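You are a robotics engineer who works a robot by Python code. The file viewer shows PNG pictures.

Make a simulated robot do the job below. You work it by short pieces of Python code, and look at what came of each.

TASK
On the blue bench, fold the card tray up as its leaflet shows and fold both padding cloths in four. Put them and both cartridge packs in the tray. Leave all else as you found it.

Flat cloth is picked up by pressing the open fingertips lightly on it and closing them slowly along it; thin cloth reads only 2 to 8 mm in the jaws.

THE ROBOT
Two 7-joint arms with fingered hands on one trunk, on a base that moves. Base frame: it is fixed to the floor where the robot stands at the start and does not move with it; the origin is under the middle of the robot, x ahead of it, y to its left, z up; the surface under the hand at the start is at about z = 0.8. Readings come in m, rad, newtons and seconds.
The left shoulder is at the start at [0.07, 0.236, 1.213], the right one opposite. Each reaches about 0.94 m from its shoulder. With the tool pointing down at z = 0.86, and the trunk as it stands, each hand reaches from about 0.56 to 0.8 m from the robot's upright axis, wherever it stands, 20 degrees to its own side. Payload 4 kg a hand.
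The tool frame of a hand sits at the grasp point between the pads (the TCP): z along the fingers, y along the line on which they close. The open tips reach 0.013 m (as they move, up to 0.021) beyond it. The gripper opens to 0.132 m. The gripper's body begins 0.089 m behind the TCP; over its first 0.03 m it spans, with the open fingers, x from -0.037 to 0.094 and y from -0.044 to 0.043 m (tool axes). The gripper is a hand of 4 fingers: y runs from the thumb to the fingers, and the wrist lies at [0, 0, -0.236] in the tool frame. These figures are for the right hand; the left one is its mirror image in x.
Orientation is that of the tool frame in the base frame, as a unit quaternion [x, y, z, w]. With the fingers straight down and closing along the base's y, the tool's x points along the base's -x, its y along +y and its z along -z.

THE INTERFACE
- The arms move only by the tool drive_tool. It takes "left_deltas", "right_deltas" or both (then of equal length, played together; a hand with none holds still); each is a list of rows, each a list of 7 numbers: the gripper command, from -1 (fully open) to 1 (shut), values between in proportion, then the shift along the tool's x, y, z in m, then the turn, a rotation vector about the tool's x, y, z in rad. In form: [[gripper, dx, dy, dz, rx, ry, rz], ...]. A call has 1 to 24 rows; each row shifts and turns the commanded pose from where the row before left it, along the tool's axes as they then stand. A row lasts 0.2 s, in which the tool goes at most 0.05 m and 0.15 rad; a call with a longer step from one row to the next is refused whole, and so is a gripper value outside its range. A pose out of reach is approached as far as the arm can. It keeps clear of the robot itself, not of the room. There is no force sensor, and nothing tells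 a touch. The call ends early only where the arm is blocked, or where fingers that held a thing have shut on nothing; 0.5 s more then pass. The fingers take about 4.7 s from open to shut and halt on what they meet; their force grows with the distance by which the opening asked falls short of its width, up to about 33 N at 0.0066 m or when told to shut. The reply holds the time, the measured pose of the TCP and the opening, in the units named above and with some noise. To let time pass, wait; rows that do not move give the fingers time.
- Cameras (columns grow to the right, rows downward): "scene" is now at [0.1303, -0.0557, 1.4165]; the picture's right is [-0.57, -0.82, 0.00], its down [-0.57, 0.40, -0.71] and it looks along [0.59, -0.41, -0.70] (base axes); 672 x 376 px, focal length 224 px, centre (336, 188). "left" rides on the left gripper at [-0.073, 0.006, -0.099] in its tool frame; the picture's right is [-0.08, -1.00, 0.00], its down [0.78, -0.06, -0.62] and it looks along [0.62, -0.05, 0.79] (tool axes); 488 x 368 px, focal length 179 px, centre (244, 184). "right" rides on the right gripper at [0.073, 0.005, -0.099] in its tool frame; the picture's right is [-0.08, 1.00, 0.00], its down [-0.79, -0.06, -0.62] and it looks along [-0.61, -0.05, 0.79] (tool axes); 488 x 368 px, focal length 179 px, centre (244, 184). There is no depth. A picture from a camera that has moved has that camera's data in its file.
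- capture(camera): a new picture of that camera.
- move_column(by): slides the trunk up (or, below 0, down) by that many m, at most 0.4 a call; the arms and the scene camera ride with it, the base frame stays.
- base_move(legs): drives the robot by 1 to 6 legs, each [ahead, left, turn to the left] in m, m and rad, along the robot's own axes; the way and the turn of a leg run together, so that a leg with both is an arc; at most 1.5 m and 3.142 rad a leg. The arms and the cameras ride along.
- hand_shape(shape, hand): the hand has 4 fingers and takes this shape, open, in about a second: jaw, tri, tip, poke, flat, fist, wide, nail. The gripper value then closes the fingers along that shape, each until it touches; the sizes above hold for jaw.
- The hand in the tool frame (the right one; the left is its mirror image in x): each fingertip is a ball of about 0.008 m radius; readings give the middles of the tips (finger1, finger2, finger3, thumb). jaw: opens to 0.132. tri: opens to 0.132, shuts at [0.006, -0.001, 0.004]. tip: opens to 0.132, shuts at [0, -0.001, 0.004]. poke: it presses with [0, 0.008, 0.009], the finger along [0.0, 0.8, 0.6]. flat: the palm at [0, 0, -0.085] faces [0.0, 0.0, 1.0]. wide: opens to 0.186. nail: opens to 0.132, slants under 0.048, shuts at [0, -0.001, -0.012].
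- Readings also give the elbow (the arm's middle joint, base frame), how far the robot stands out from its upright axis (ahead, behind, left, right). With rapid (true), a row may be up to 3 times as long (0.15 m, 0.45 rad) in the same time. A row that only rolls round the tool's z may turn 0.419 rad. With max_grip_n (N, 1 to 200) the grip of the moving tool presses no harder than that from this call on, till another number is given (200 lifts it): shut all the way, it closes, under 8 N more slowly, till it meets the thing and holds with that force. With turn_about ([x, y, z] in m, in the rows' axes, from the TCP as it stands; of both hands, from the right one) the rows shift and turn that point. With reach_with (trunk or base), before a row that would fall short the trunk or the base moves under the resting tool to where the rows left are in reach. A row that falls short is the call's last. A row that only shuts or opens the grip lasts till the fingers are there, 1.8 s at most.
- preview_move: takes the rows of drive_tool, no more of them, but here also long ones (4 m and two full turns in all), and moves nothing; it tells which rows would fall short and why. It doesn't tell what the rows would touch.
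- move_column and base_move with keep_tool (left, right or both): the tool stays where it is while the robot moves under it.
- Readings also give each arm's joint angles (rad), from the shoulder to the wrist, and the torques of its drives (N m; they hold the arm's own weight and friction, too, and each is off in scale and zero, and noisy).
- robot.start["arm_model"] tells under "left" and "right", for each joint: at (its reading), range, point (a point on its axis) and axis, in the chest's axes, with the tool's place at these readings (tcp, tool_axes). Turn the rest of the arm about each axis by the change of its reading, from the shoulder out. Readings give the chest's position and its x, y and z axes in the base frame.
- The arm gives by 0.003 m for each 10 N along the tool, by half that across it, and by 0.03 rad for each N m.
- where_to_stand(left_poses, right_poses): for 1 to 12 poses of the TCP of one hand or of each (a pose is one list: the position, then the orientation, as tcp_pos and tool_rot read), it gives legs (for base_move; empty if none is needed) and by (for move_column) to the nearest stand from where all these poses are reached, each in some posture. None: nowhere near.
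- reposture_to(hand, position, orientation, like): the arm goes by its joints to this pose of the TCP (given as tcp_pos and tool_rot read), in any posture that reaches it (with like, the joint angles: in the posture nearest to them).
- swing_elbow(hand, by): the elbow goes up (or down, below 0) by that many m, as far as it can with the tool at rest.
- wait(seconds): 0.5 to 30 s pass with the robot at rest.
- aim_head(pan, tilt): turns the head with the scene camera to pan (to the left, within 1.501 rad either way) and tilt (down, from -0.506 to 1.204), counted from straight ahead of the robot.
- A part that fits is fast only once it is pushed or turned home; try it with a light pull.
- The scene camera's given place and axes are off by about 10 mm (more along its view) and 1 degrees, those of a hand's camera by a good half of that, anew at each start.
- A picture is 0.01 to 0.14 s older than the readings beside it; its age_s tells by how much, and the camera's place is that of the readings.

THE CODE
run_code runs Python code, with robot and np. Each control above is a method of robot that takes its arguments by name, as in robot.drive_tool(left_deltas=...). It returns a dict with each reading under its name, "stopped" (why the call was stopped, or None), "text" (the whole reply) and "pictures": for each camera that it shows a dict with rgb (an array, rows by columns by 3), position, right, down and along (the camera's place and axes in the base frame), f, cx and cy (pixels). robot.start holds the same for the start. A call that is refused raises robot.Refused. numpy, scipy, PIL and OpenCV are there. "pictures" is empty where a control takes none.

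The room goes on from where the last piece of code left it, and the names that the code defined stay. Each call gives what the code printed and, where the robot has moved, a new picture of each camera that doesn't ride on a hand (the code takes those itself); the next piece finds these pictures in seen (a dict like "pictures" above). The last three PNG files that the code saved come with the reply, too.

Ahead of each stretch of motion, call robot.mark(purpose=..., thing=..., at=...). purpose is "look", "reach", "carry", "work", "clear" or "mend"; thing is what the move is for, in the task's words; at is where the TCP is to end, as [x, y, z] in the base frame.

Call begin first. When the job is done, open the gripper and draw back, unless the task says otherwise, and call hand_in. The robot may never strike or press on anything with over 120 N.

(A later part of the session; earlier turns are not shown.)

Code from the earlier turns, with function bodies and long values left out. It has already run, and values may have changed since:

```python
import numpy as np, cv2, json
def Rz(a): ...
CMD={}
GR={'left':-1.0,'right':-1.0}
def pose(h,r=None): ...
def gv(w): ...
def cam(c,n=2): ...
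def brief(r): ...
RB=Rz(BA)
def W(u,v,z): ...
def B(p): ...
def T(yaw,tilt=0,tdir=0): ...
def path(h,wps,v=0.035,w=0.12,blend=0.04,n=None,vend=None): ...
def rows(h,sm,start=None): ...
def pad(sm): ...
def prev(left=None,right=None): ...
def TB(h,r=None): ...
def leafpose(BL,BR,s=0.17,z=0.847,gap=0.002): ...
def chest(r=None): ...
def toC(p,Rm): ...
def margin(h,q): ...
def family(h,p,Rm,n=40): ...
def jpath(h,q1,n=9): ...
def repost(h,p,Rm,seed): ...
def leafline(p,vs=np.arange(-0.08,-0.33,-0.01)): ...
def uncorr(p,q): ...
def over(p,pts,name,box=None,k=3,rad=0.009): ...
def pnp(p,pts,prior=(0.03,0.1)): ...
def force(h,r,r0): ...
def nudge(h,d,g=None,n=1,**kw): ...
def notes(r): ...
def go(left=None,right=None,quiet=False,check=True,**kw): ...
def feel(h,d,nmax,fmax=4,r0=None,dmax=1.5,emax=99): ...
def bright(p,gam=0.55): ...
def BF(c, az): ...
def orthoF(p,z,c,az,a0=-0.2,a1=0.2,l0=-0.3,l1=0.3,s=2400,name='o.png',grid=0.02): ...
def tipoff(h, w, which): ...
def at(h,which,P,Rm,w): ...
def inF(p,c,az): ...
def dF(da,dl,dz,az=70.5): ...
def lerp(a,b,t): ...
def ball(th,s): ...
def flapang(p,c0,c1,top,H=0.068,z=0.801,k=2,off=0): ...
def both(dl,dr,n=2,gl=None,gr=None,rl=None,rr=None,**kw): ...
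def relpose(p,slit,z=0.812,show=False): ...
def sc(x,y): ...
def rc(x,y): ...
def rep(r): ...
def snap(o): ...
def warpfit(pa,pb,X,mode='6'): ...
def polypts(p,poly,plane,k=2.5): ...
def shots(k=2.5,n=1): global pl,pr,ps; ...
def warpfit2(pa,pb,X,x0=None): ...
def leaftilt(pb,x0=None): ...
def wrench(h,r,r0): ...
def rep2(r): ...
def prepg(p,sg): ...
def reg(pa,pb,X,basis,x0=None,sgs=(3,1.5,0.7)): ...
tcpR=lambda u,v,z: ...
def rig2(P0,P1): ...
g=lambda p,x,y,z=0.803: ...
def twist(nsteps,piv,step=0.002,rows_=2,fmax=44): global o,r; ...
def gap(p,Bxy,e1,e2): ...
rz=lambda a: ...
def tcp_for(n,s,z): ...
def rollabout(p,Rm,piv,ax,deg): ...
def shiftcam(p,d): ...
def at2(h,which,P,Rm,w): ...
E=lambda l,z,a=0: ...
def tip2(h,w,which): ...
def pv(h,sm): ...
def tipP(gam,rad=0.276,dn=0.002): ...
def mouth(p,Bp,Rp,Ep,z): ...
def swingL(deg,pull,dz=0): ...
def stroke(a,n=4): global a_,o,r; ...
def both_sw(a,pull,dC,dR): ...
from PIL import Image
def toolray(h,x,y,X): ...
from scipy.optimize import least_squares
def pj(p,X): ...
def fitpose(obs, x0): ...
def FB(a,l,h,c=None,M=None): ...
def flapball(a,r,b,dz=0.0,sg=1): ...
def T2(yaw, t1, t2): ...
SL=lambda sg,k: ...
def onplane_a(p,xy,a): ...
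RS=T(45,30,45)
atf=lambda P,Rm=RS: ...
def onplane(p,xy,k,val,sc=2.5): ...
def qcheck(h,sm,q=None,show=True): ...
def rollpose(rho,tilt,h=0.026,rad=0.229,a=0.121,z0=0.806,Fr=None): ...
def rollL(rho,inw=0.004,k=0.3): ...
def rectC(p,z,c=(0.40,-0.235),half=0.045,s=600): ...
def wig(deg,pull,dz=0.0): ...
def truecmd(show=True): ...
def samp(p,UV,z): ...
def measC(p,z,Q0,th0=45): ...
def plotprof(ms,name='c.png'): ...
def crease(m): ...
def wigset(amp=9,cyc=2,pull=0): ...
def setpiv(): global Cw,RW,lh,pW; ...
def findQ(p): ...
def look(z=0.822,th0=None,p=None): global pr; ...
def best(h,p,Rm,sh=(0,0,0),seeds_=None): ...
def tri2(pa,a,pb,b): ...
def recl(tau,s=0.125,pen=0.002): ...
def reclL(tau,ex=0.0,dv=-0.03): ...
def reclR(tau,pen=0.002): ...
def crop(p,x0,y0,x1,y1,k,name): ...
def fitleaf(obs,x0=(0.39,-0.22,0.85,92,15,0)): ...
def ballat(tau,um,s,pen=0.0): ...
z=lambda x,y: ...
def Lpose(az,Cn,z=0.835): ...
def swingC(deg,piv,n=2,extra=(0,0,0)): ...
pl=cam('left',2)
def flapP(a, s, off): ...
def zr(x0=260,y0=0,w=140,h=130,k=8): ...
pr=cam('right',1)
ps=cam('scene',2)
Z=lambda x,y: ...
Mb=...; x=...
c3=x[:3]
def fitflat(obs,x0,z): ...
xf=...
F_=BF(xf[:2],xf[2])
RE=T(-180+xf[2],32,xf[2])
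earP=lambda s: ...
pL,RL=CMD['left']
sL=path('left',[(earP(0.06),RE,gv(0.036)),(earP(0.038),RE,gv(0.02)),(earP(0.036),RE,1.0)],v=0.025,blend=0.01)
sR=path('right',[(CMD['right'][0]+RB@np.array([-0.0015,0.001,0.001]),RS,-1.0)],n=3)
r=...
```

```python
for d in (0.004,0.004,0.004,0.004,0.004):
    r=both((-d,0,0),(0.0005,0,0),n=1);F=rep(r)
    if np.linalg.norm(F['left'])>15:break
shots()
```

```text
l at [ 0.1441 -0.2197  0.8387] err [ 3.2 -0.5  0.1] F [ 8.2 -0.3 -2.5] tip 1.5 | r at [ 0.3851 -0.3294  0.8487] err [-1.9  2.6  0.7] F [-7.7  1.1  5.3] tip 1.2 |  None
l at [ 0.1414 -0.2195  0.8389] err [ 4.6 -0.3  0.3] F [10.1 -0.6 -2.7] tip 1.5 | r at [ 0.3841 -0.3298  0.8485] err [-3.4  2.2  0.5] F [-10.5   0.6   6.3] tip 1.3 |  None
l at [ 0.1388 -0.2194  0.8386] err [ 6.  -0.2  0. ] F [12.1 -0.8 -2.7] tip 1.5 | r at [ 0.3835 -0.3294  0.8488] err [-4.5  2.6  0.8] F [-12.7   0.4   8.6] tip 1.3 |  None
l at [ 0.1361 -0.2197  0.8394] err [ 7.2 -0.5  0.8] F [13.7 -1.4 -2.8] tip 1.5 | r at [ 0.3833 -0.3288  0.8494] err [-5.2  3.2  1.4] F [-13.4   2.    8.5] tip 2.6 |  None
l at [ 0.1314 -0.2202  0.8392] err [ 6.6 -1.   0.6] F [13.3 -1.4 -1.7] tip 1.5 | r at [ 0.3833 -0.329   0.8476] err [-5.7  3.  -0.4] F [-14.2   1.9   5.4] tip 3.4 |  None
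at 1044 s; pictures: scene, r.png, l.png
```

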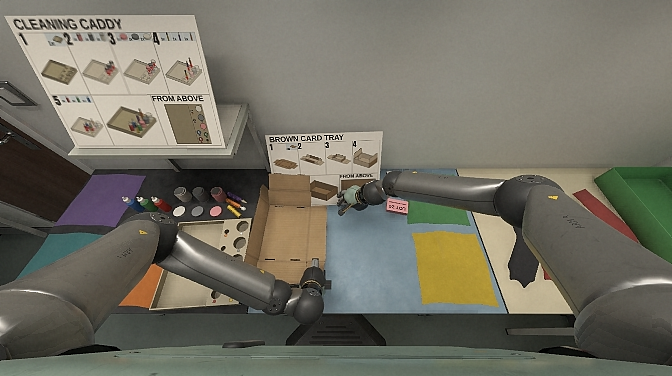

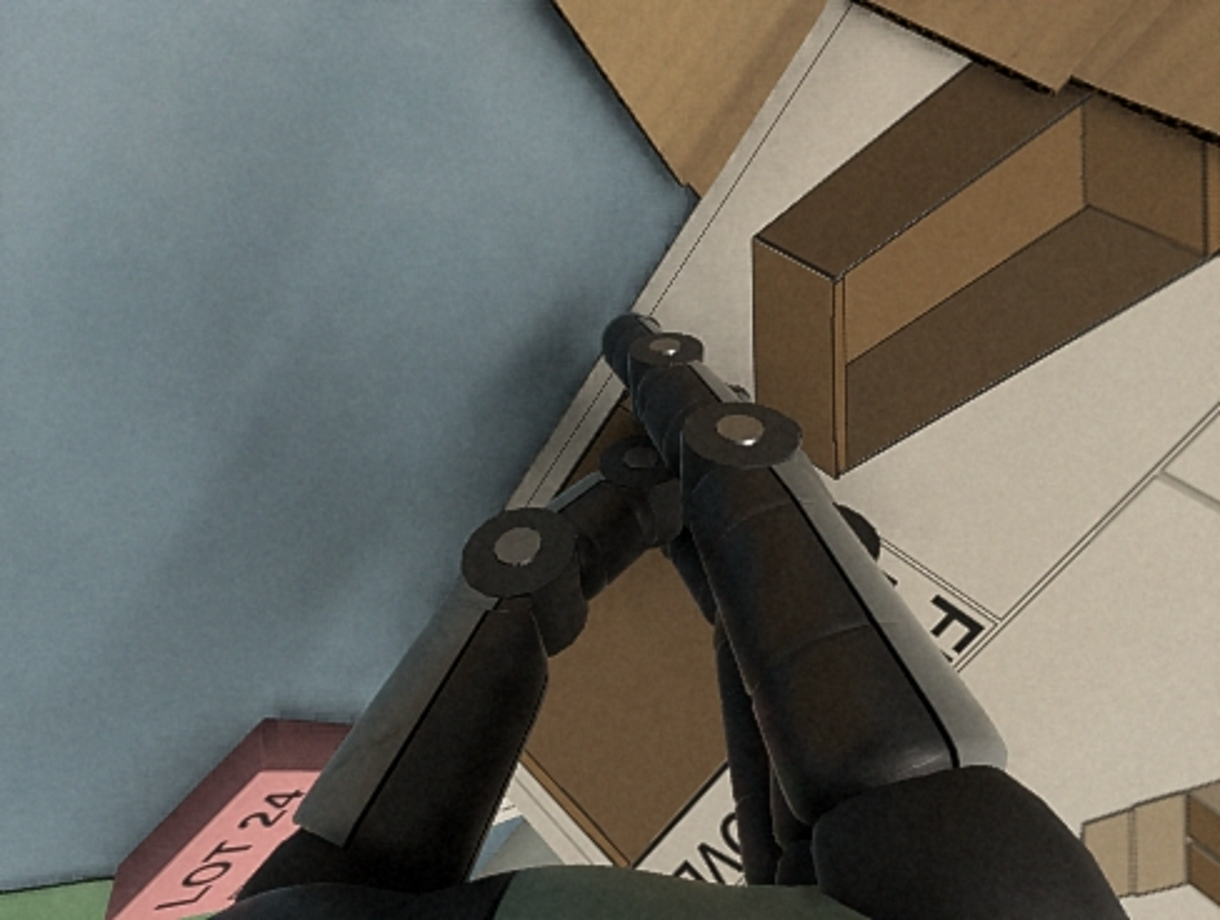

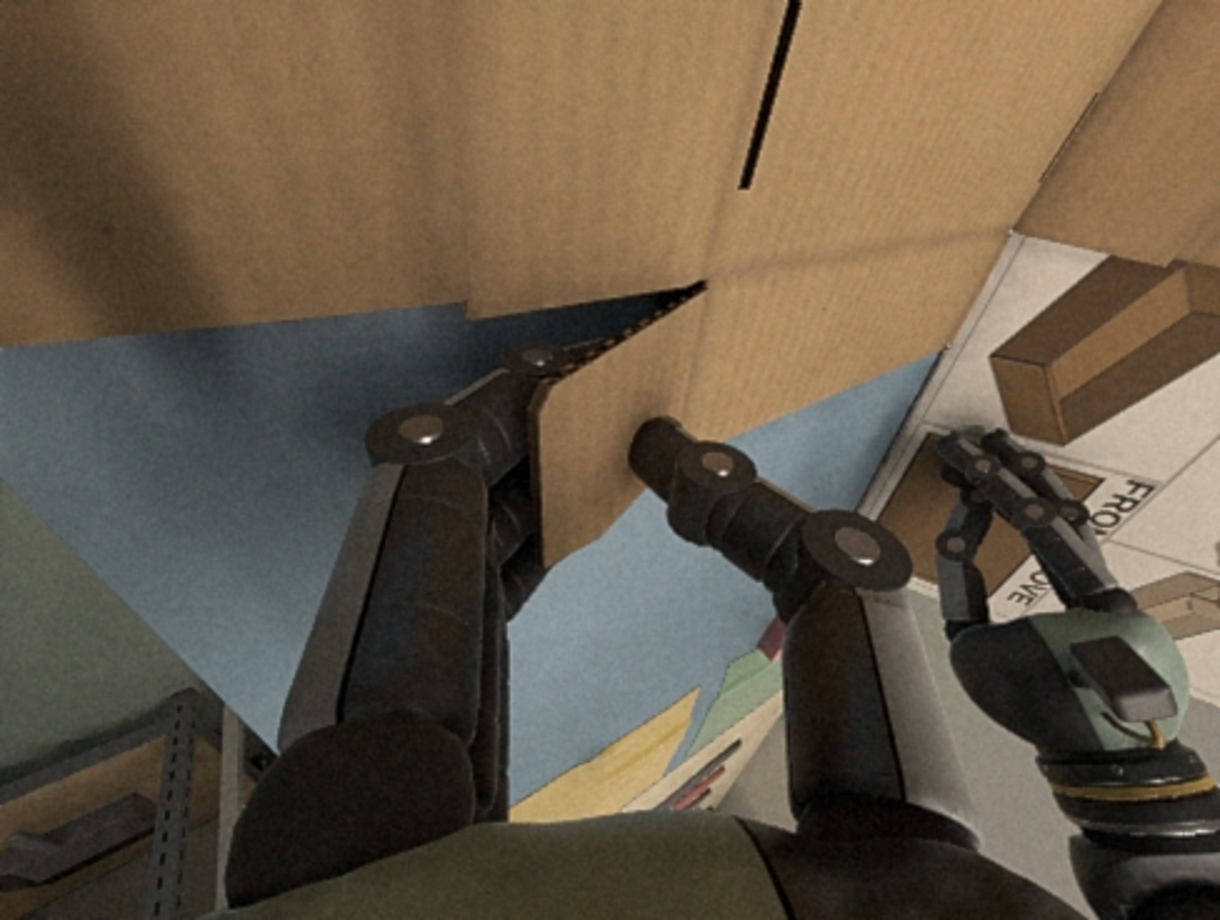

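```python
pr=cam('right',3)
im=pr['rgb'][30:130,230:340].astype(float)
Image.fromarray(np.clip((im-10)*1.6,0,255).astype(np.uint8)).resize((1100,1000),Image.BICUBIC).save('z1.png')
pl=cam('left',2)
im=pl['rgb'][70:220,320:440].astype(float)
Image.fromarray(np.clip((im-10)*1.3,0,255).astype(np.uint8)).resize((120*8,150*8),Image.BICUBIC).save('z2.png')
```

```text
at 1046 s; pictures: z1.png, z2.png
```

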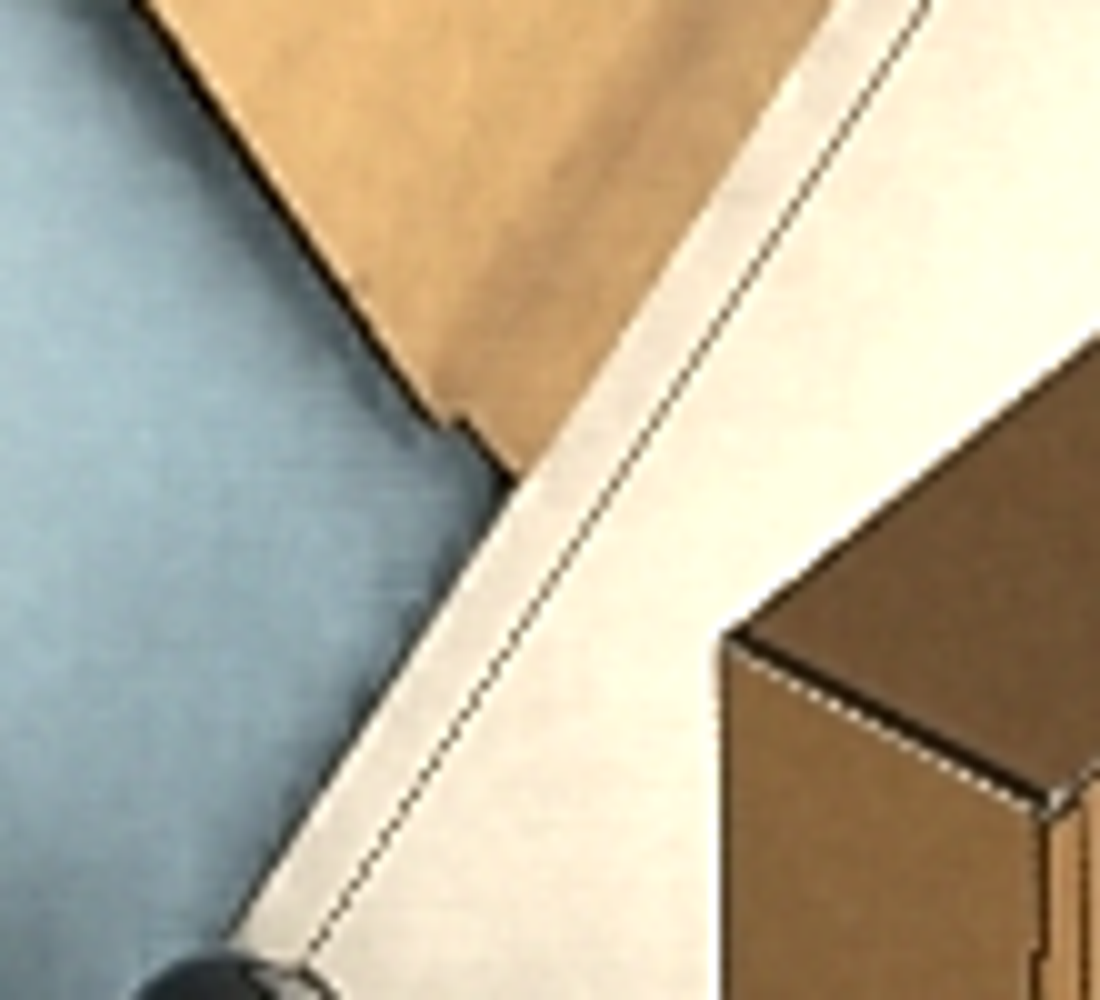

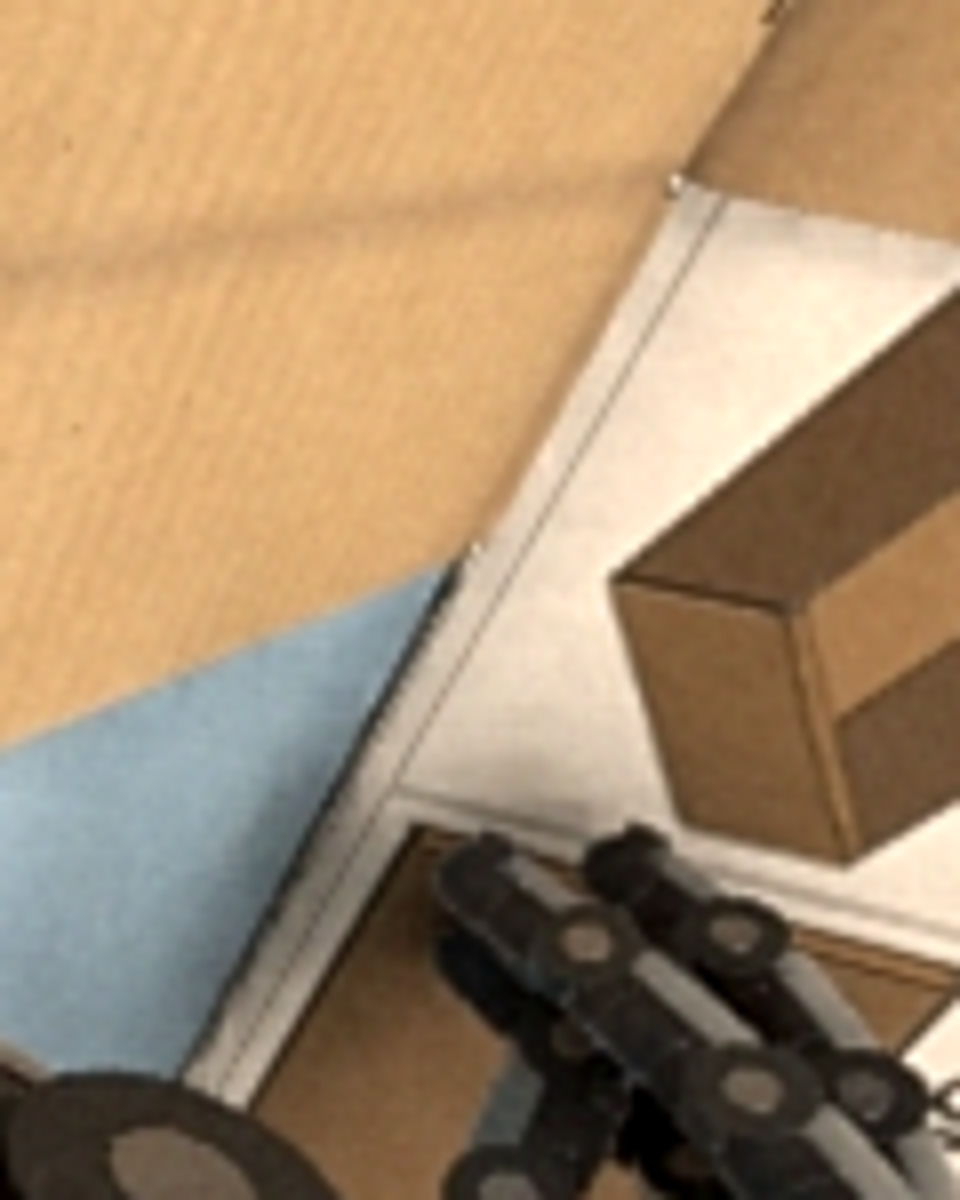

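```python
for i in range(3):
    r=nudge('right',(0.001,0,0.004),n=1);F=rep(r)
shots()
```

```text
l at [ 0.1301 -0.2195  0.8391] err [ 5.3 -0.3  0.5] F [11.5 -0.2 -2.5] tip 1.3 | r at [ 0.3826 -0.3293  0.8517] err [-7.4  2.7 -0.3] F [-19.1  -0.    9. ] tip 2.3 |  None
l at [ 0.13   -0.2195  0.8391] err [ 5.2 -0.3  0.5] F [11.1 -0.1 -2.1] tip 1.3 | r at [ 0.3837 -0.3292  0.8551] err [-7.3  2.8 -0.9] F [-18.1   0.6   6.8] tip 1.1 |  None
l at [ 0.13   -0.2195  0.8391] err [ 5.2 -0.3  0.5] F [11.3 -0.2 -1.9] tip 1.3 | r at [ 0.3846 -0.3297  0.8596] err [-7.4  2.3 -0.4] F [-17.6   0.8   7.2] tip 3.5 |  None
at 1050 s; pictures: scene, r.png, l.png
```

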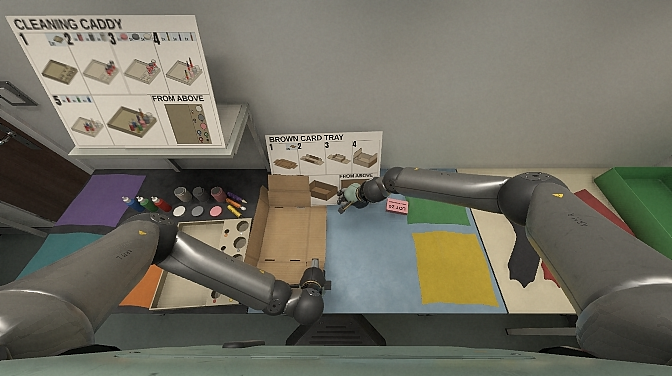

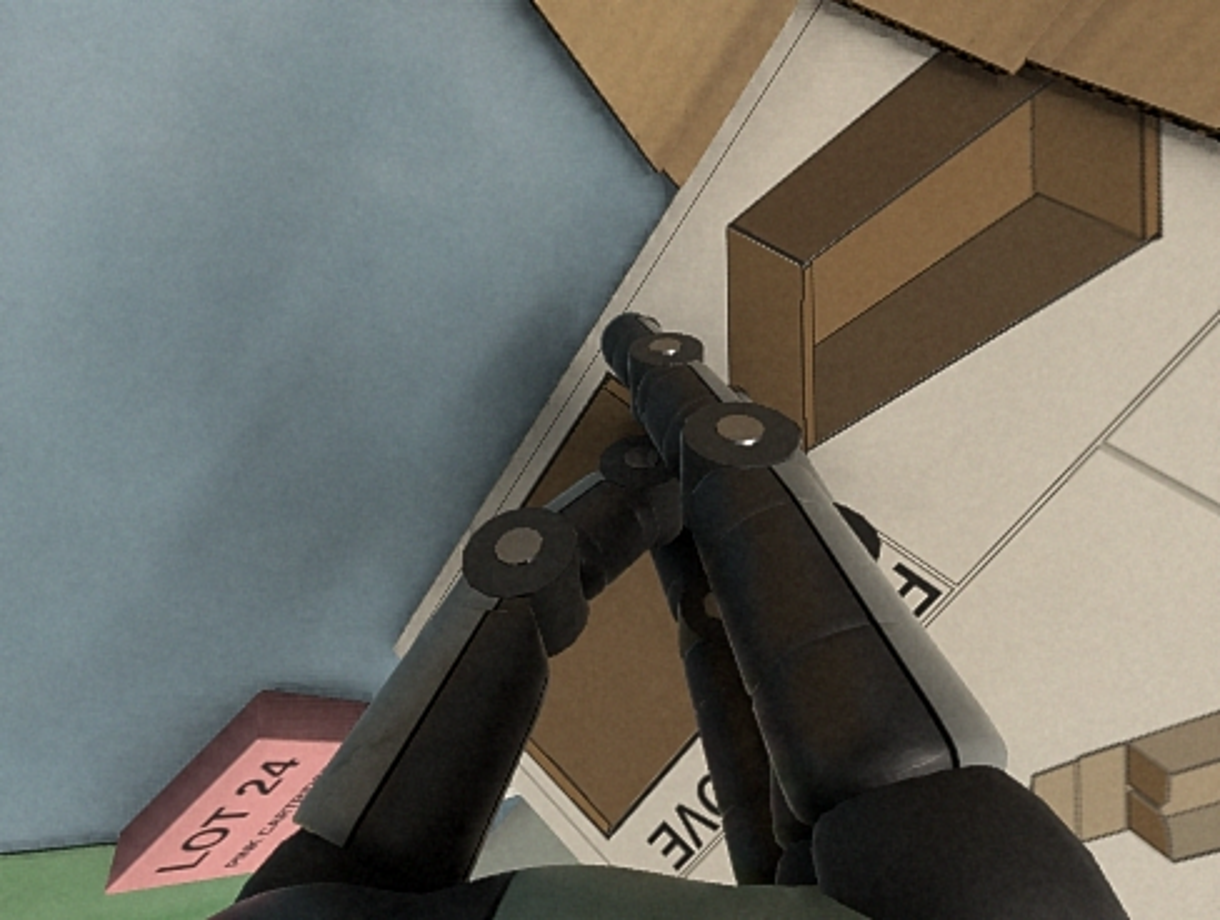

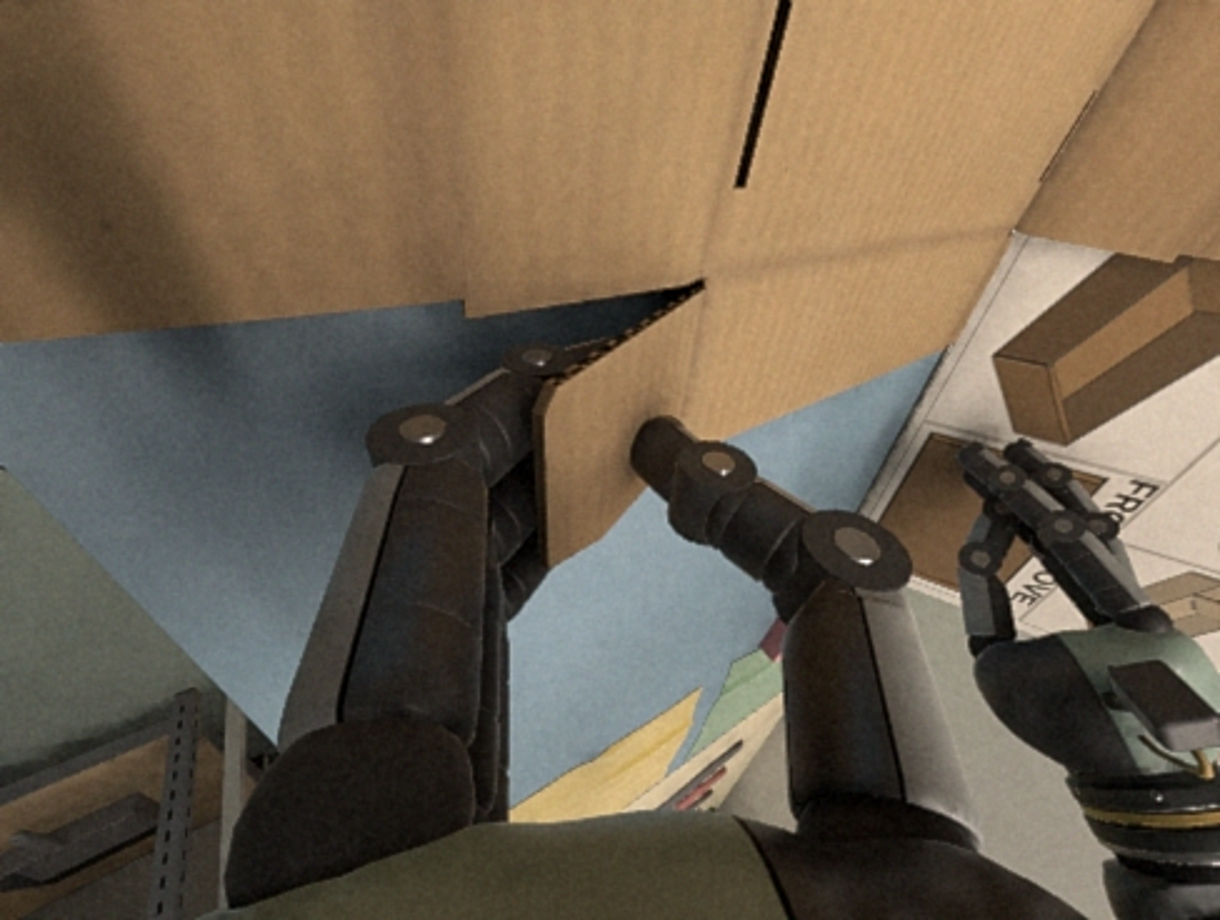

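```python
r=nudge('right',(0.020,0.045,0.040),n=4);F=rep(r)
r=nudge('right',(0.014,0.010,0.024),n=2);F=rep(r)
r=nudge('right',(0.010,0.0,0.012),n=2);F=rep(r)
shots()
```

```text
l at [ 0.1298 -0.219   0.8392] err [4.9 0.2 0.6] F [10.4  1.2 -0.9] tip 1.3 | r at [ 0.4082 -0.2877  0.8987] err [-3.8 -0.7 -1.3] F [-10.8  -3.8   1.4] tip 1.2 |  None
l at [ 0.1268 -0.2196  0.8389] err [ 2.  -0.4  0.3] F [ 5.4 -0.1 -1.2] tip 2.3 | r at [ 0.4258 -0.2751  0.9219] err [-0.2  1.9 -2.1] F [-2.3  1.2 -4.3] tip 11.2 |  None
l at [ 0.1261 -0.2198  0.8388] err [ 1.3 -0.6  0.2] F [ 4.8 -0.5 -0.8] tip 2.3 | r at [ 0.4358 -0.2752  0.9344] err [-0.2  1.8 -1.6] F [-2.7  1.5 -2.7] tip 6.3 |  None
at 1055 s; pictures: scene, r.png, l.png
```

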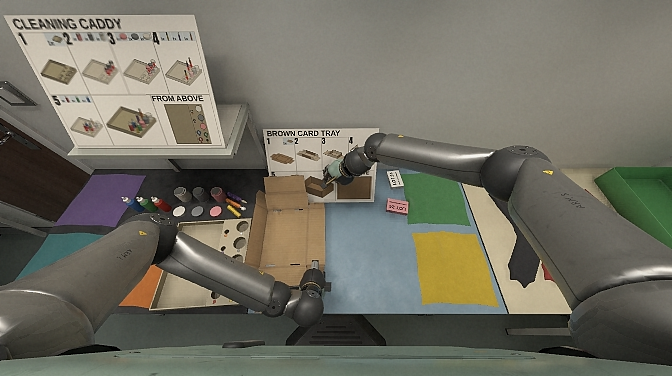

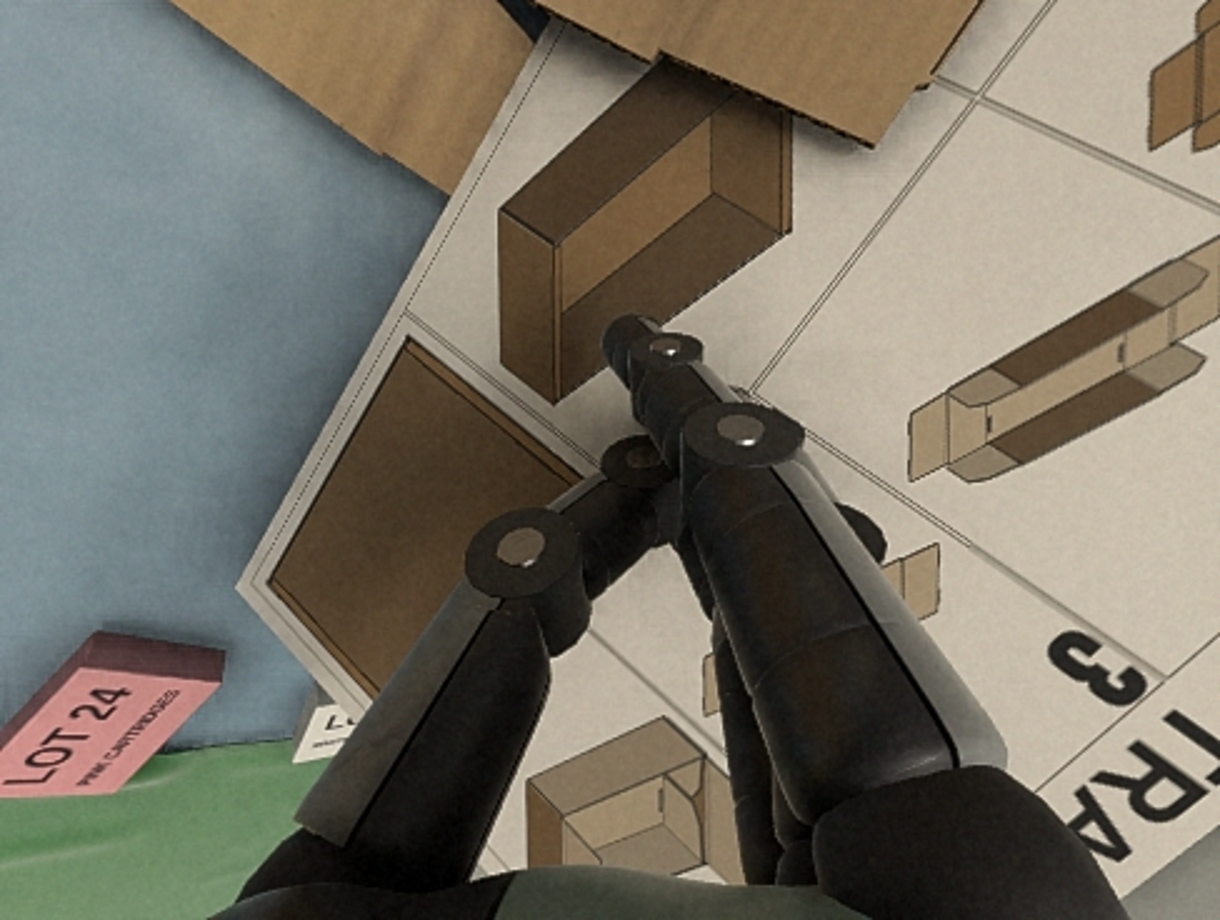

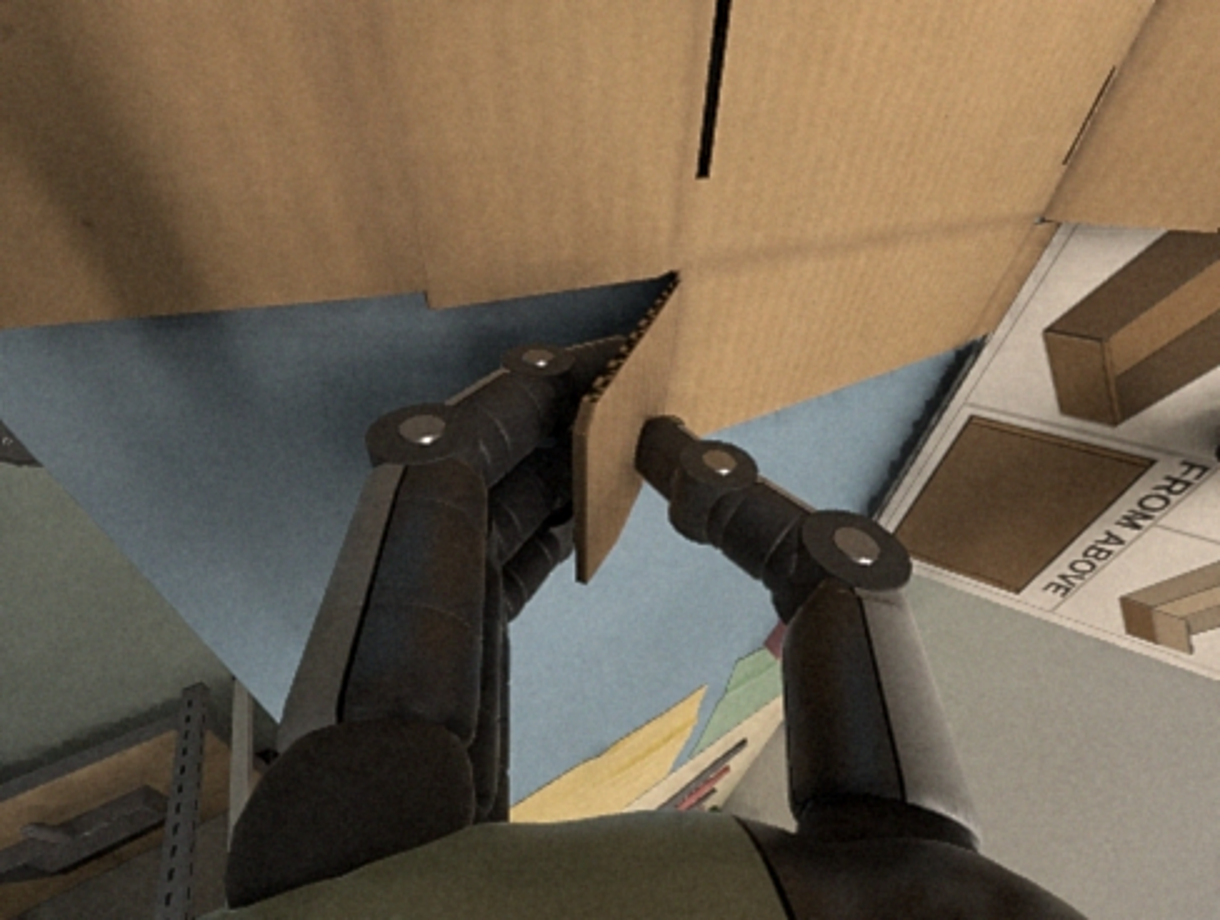

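```python
for d in (0.012,0.012,0.012,0.012):
    r=nudge('left',(-d,0,0),n=2);F=rep(r)
    if np.linalg.norm(F['left'])>15:break
shots()
```

```text
l at [ 0.1154 -0.2194  0.8386] err [ 2.6 -0.2  0. ] F [ 7.7 -0.1 -1.6] tip 2.3 | r at [ 0.4349 -0.2752  0.9357] err [-1.1  1.8 -0.3] F [-4.9  0.7  0.3] tip 2.7 |  None
l at [ 0.1067 -0.2188  0.8393] err [5.9 0.4 0.7] F [12.5  0.1 -2.8] tip 2.2 | r at [ 0.4332 -0.275   0.9366] err [-2.8  2.   0.6] F [-8.8  0.4  3.4] tip 3.9 |  None
l at [ 0.0973 -0.2182  0.8391] err [8.5 1.  0.5] F [17.4 -0.2 -4.2] tip 2.9 | r at [ 0.4317 -0.2745  0.9381] err [-4.3  2.5  2.1] F [-13.6  -0.8   7.4] tip 8.3 |  None
at 1060 s; pictures: scene, r.png, l.png
```

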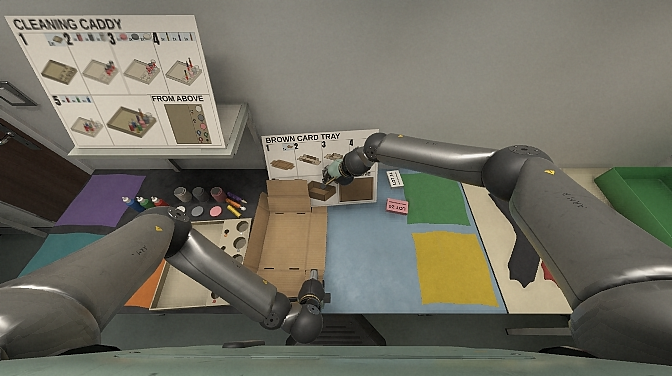

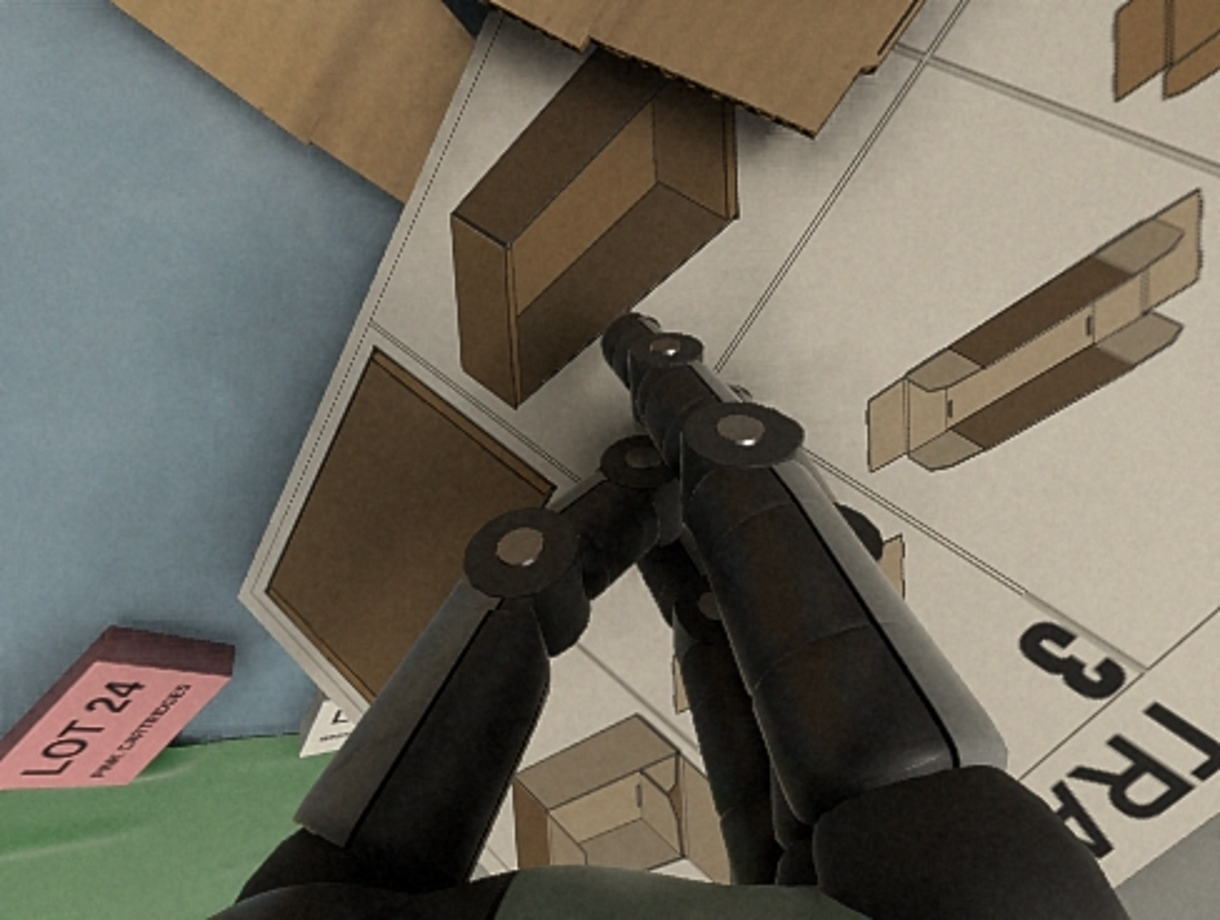

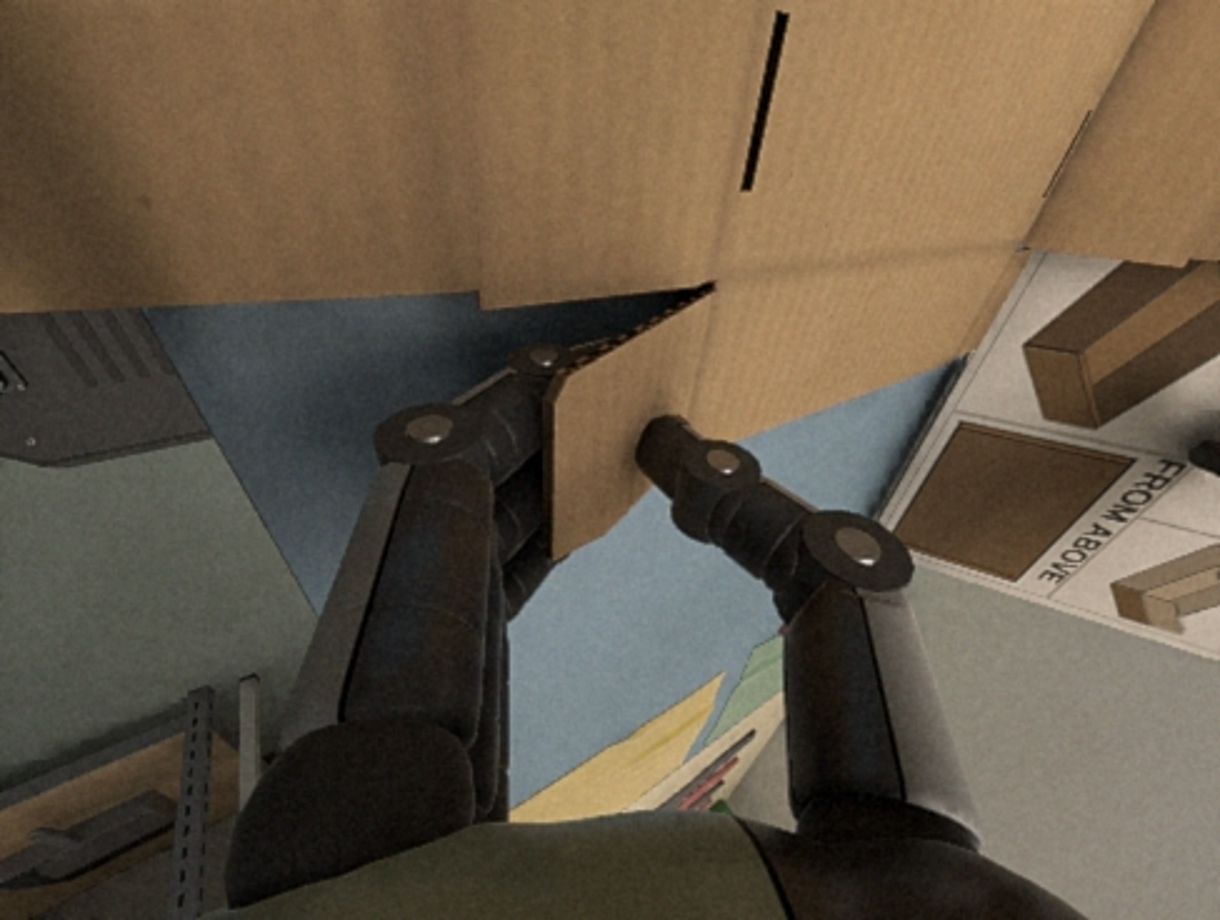

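```python
PIV=np.array([0.395,-0.222])
def walk(steps,Pt=13.5,Nt=20,rshift=(0,0,0),n=2):
    global Flast
    for d in steps:
        p,Rm=CMD['left'];e=np.r_[PIV-B(p)[:2],0];e/=np.linalg.norm(e)
        P=Flast['left']@e;N=-Flast['right'][0]
        dr=np.clip((Pt-P)/2200+0.02*abs(np.radians(d)),-0.008,0.012)
        du=np.clip((Nt-N)/2500,-0.003,0.005)
        o=[]
        for i in range(n):
            f=(i+1)/n;a,b=rollabout(p-RB@e*dr*f,Rm,W(*PIV,0.83),np.array([0,0,1.]),d*f);o.append((a,b,GR['left']))
        pr_,Rr=CMD['right'];dd=RB@(np.array([du,0,-0.3*du])+np.array(rshift))
        r=go(left=o,right=[(pr_+dd*(i+1)/n,Rr,-1.0) for i in range(n)],quiet=True);print(d,end=' ');Flast=rep(r)
Flast=F
r=both((0.012,0,0),(0.010,0.012,-0.006),n=3);Flast=rep(r)
walk([5,5,5,5])
shots()
```

```text
l at [ 0.1049 -0.218   0.8391] err [4.  1.2 0.5] F [13.4  0.9 -2.6] tip 1.8 | r at [ 0.4398 -0.2625  0.9365] err [-6.2  2.5  6.5] F [-19.5  -3.4  15.5] tip 10.6 |  None
5 l at [ 0.1054 -0.2431  0.839 ] err [5.4 1.9 0.4] F [16.3  2.3 -3.8] tip 2.5 | r at [ 0.4393 -0.263   0.936 ] err [-6.9  2.   6.1] F [-20.9  -4.1  14.9] tip 7.4 |  None
5 l at [ 0.1088 -0.2682  0.8395] err [6.1 2.5 0.9] F [18.6  4.2 -5. ] tip 2.5 | r at [ 0.4397 -0.2634  0.9363] err [-6.1  1.6  6.2] F [-20.9  -5.3  16.3] tip 1.7 |  None
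5 l at [ 0.1074 -0.2962  0.8393] err [-1.3 -0.4  0.7] F [ 7.1  2.8 -4.6] tip 2.5 | r at [ 0.4408 -0.2634  0.9364] err [-4.7  1.6  6.2] F [-12.7  -0.7   8.8] tip 13.9 |  None
5 l at [ 0.1112 -0.3217  0.8396] err [-0.9  0.2  1. ] F [ 8.9  3.9 -6.8] tip 2.5 | r at [ 0.4424 -0.2586  0.9374] err [-5.9  6.4  8.1] F [-16.4   3.   14.7] tip 7.2 |  None
at 1067 s; pictures: scene, r.png, l.png
```

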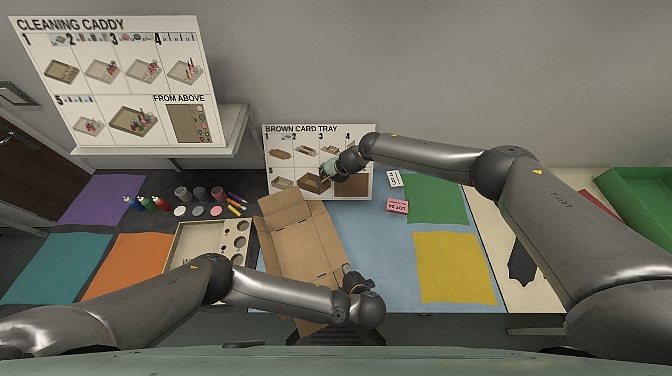

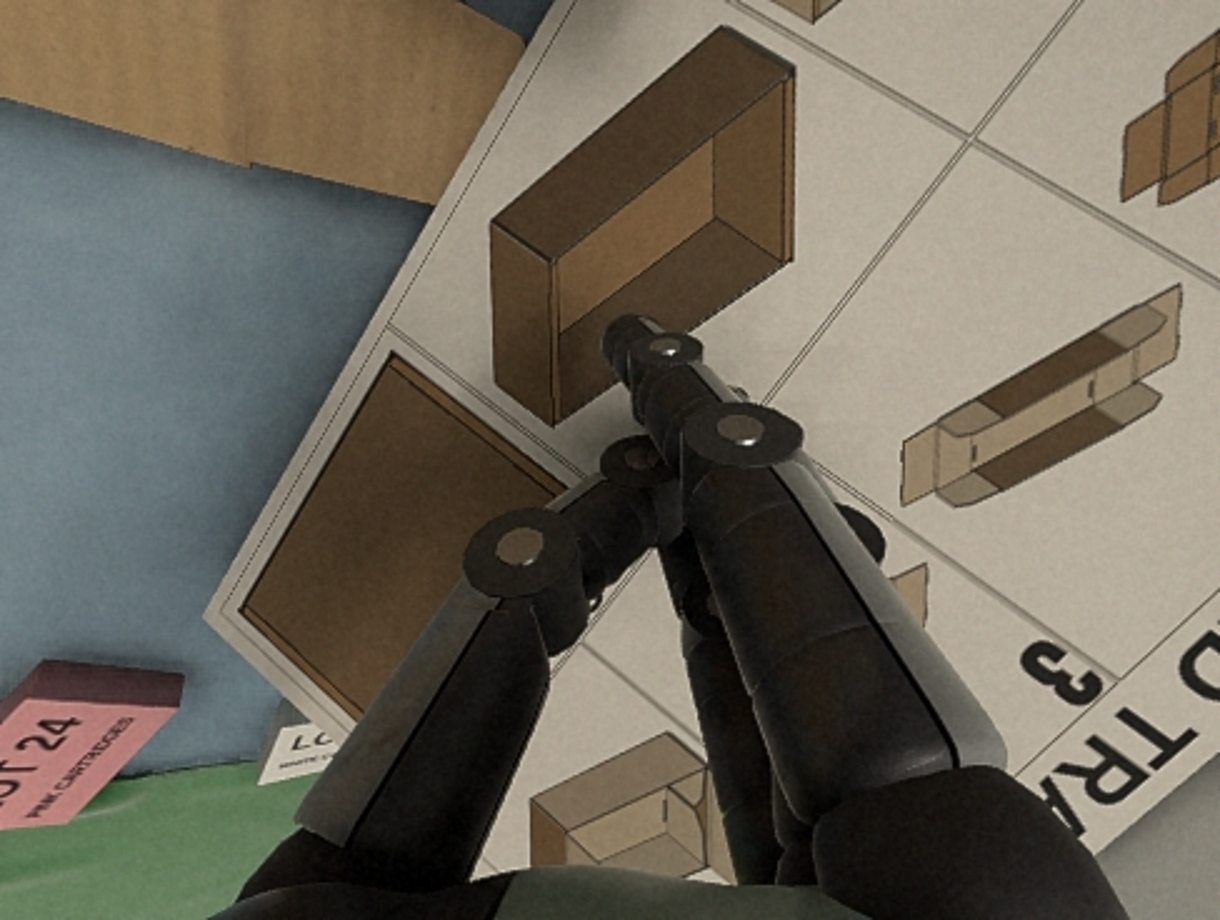

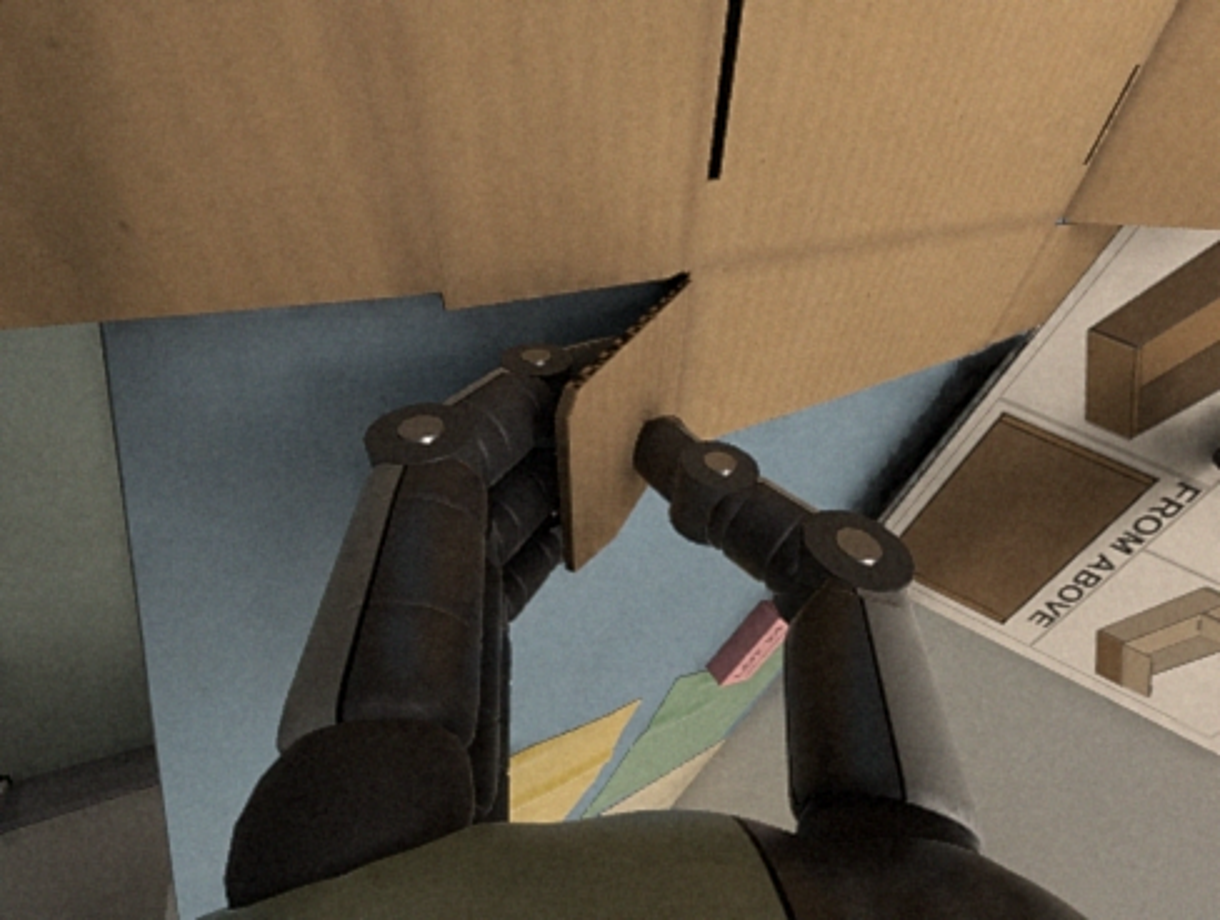

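```python
def walk(steps,Pt=14,n=2,ff=0.004):
    for d in steps:
        p,Rm=CMD['left'];e=np.r_[PIV-B(p)[:2],0];e/=np.linalg.norm(e)
        P=2200*(RB.T@(pose('left')[0]-p))@e
        dr=np.clip((Pt-P)/2200+ff,-0.006,0.014)
        o=[]
        for i in range(n):
            f=(i+1)/n;a,b=rollabout(p-RB@e*dr*f,Rm,W(*PIV,0.83),np.array([0,0,1.]),d*f);o.append((a,b,GR['left']))
        r=go(left=o,quiet=True);print(d,'dr %.1f'%(dr*1e3),end=' ');rep(r)
walk([0,-4,-4])
shots()
```

```text
0 dr 11.1 l at [ 0.1023 -0.3241  0.8393] err [0.7 1.6 0.7] F [10.6  4.5 -8.1] tip 2.4 | r at [ 0.4426 -0.2555  0.935 ] err [-5.8  9.5  5.7] F [-15.4   8.5   9.8] tip 3.2 |  None
-4 dr 9.2 l at [ 0.09   -0.3058  0.8389] err [3.8 1.6 0.3] F [14.3  4.6 -7.5] tip 2.4 | r at [ 0.4429 -0.2582  0.9342] err [-5.5  6.8  4.9] F [-15.7   3.7  10.2] tip 6.5 |  None
-4 dr 6.2 l at [ 0.0811 -0.2843  0.8388] err [6.3 2.6 0.2] F [17.3  3.9 -6.5] tip 2.4 | r at [ 0.4424 -0.2592  0.9342] err [-5.9  5.8  4.9] F [-17.6   0.7  12.3] tip 6.2 |  None
at 1072 s; pictures: scene, r.png, l.png
```

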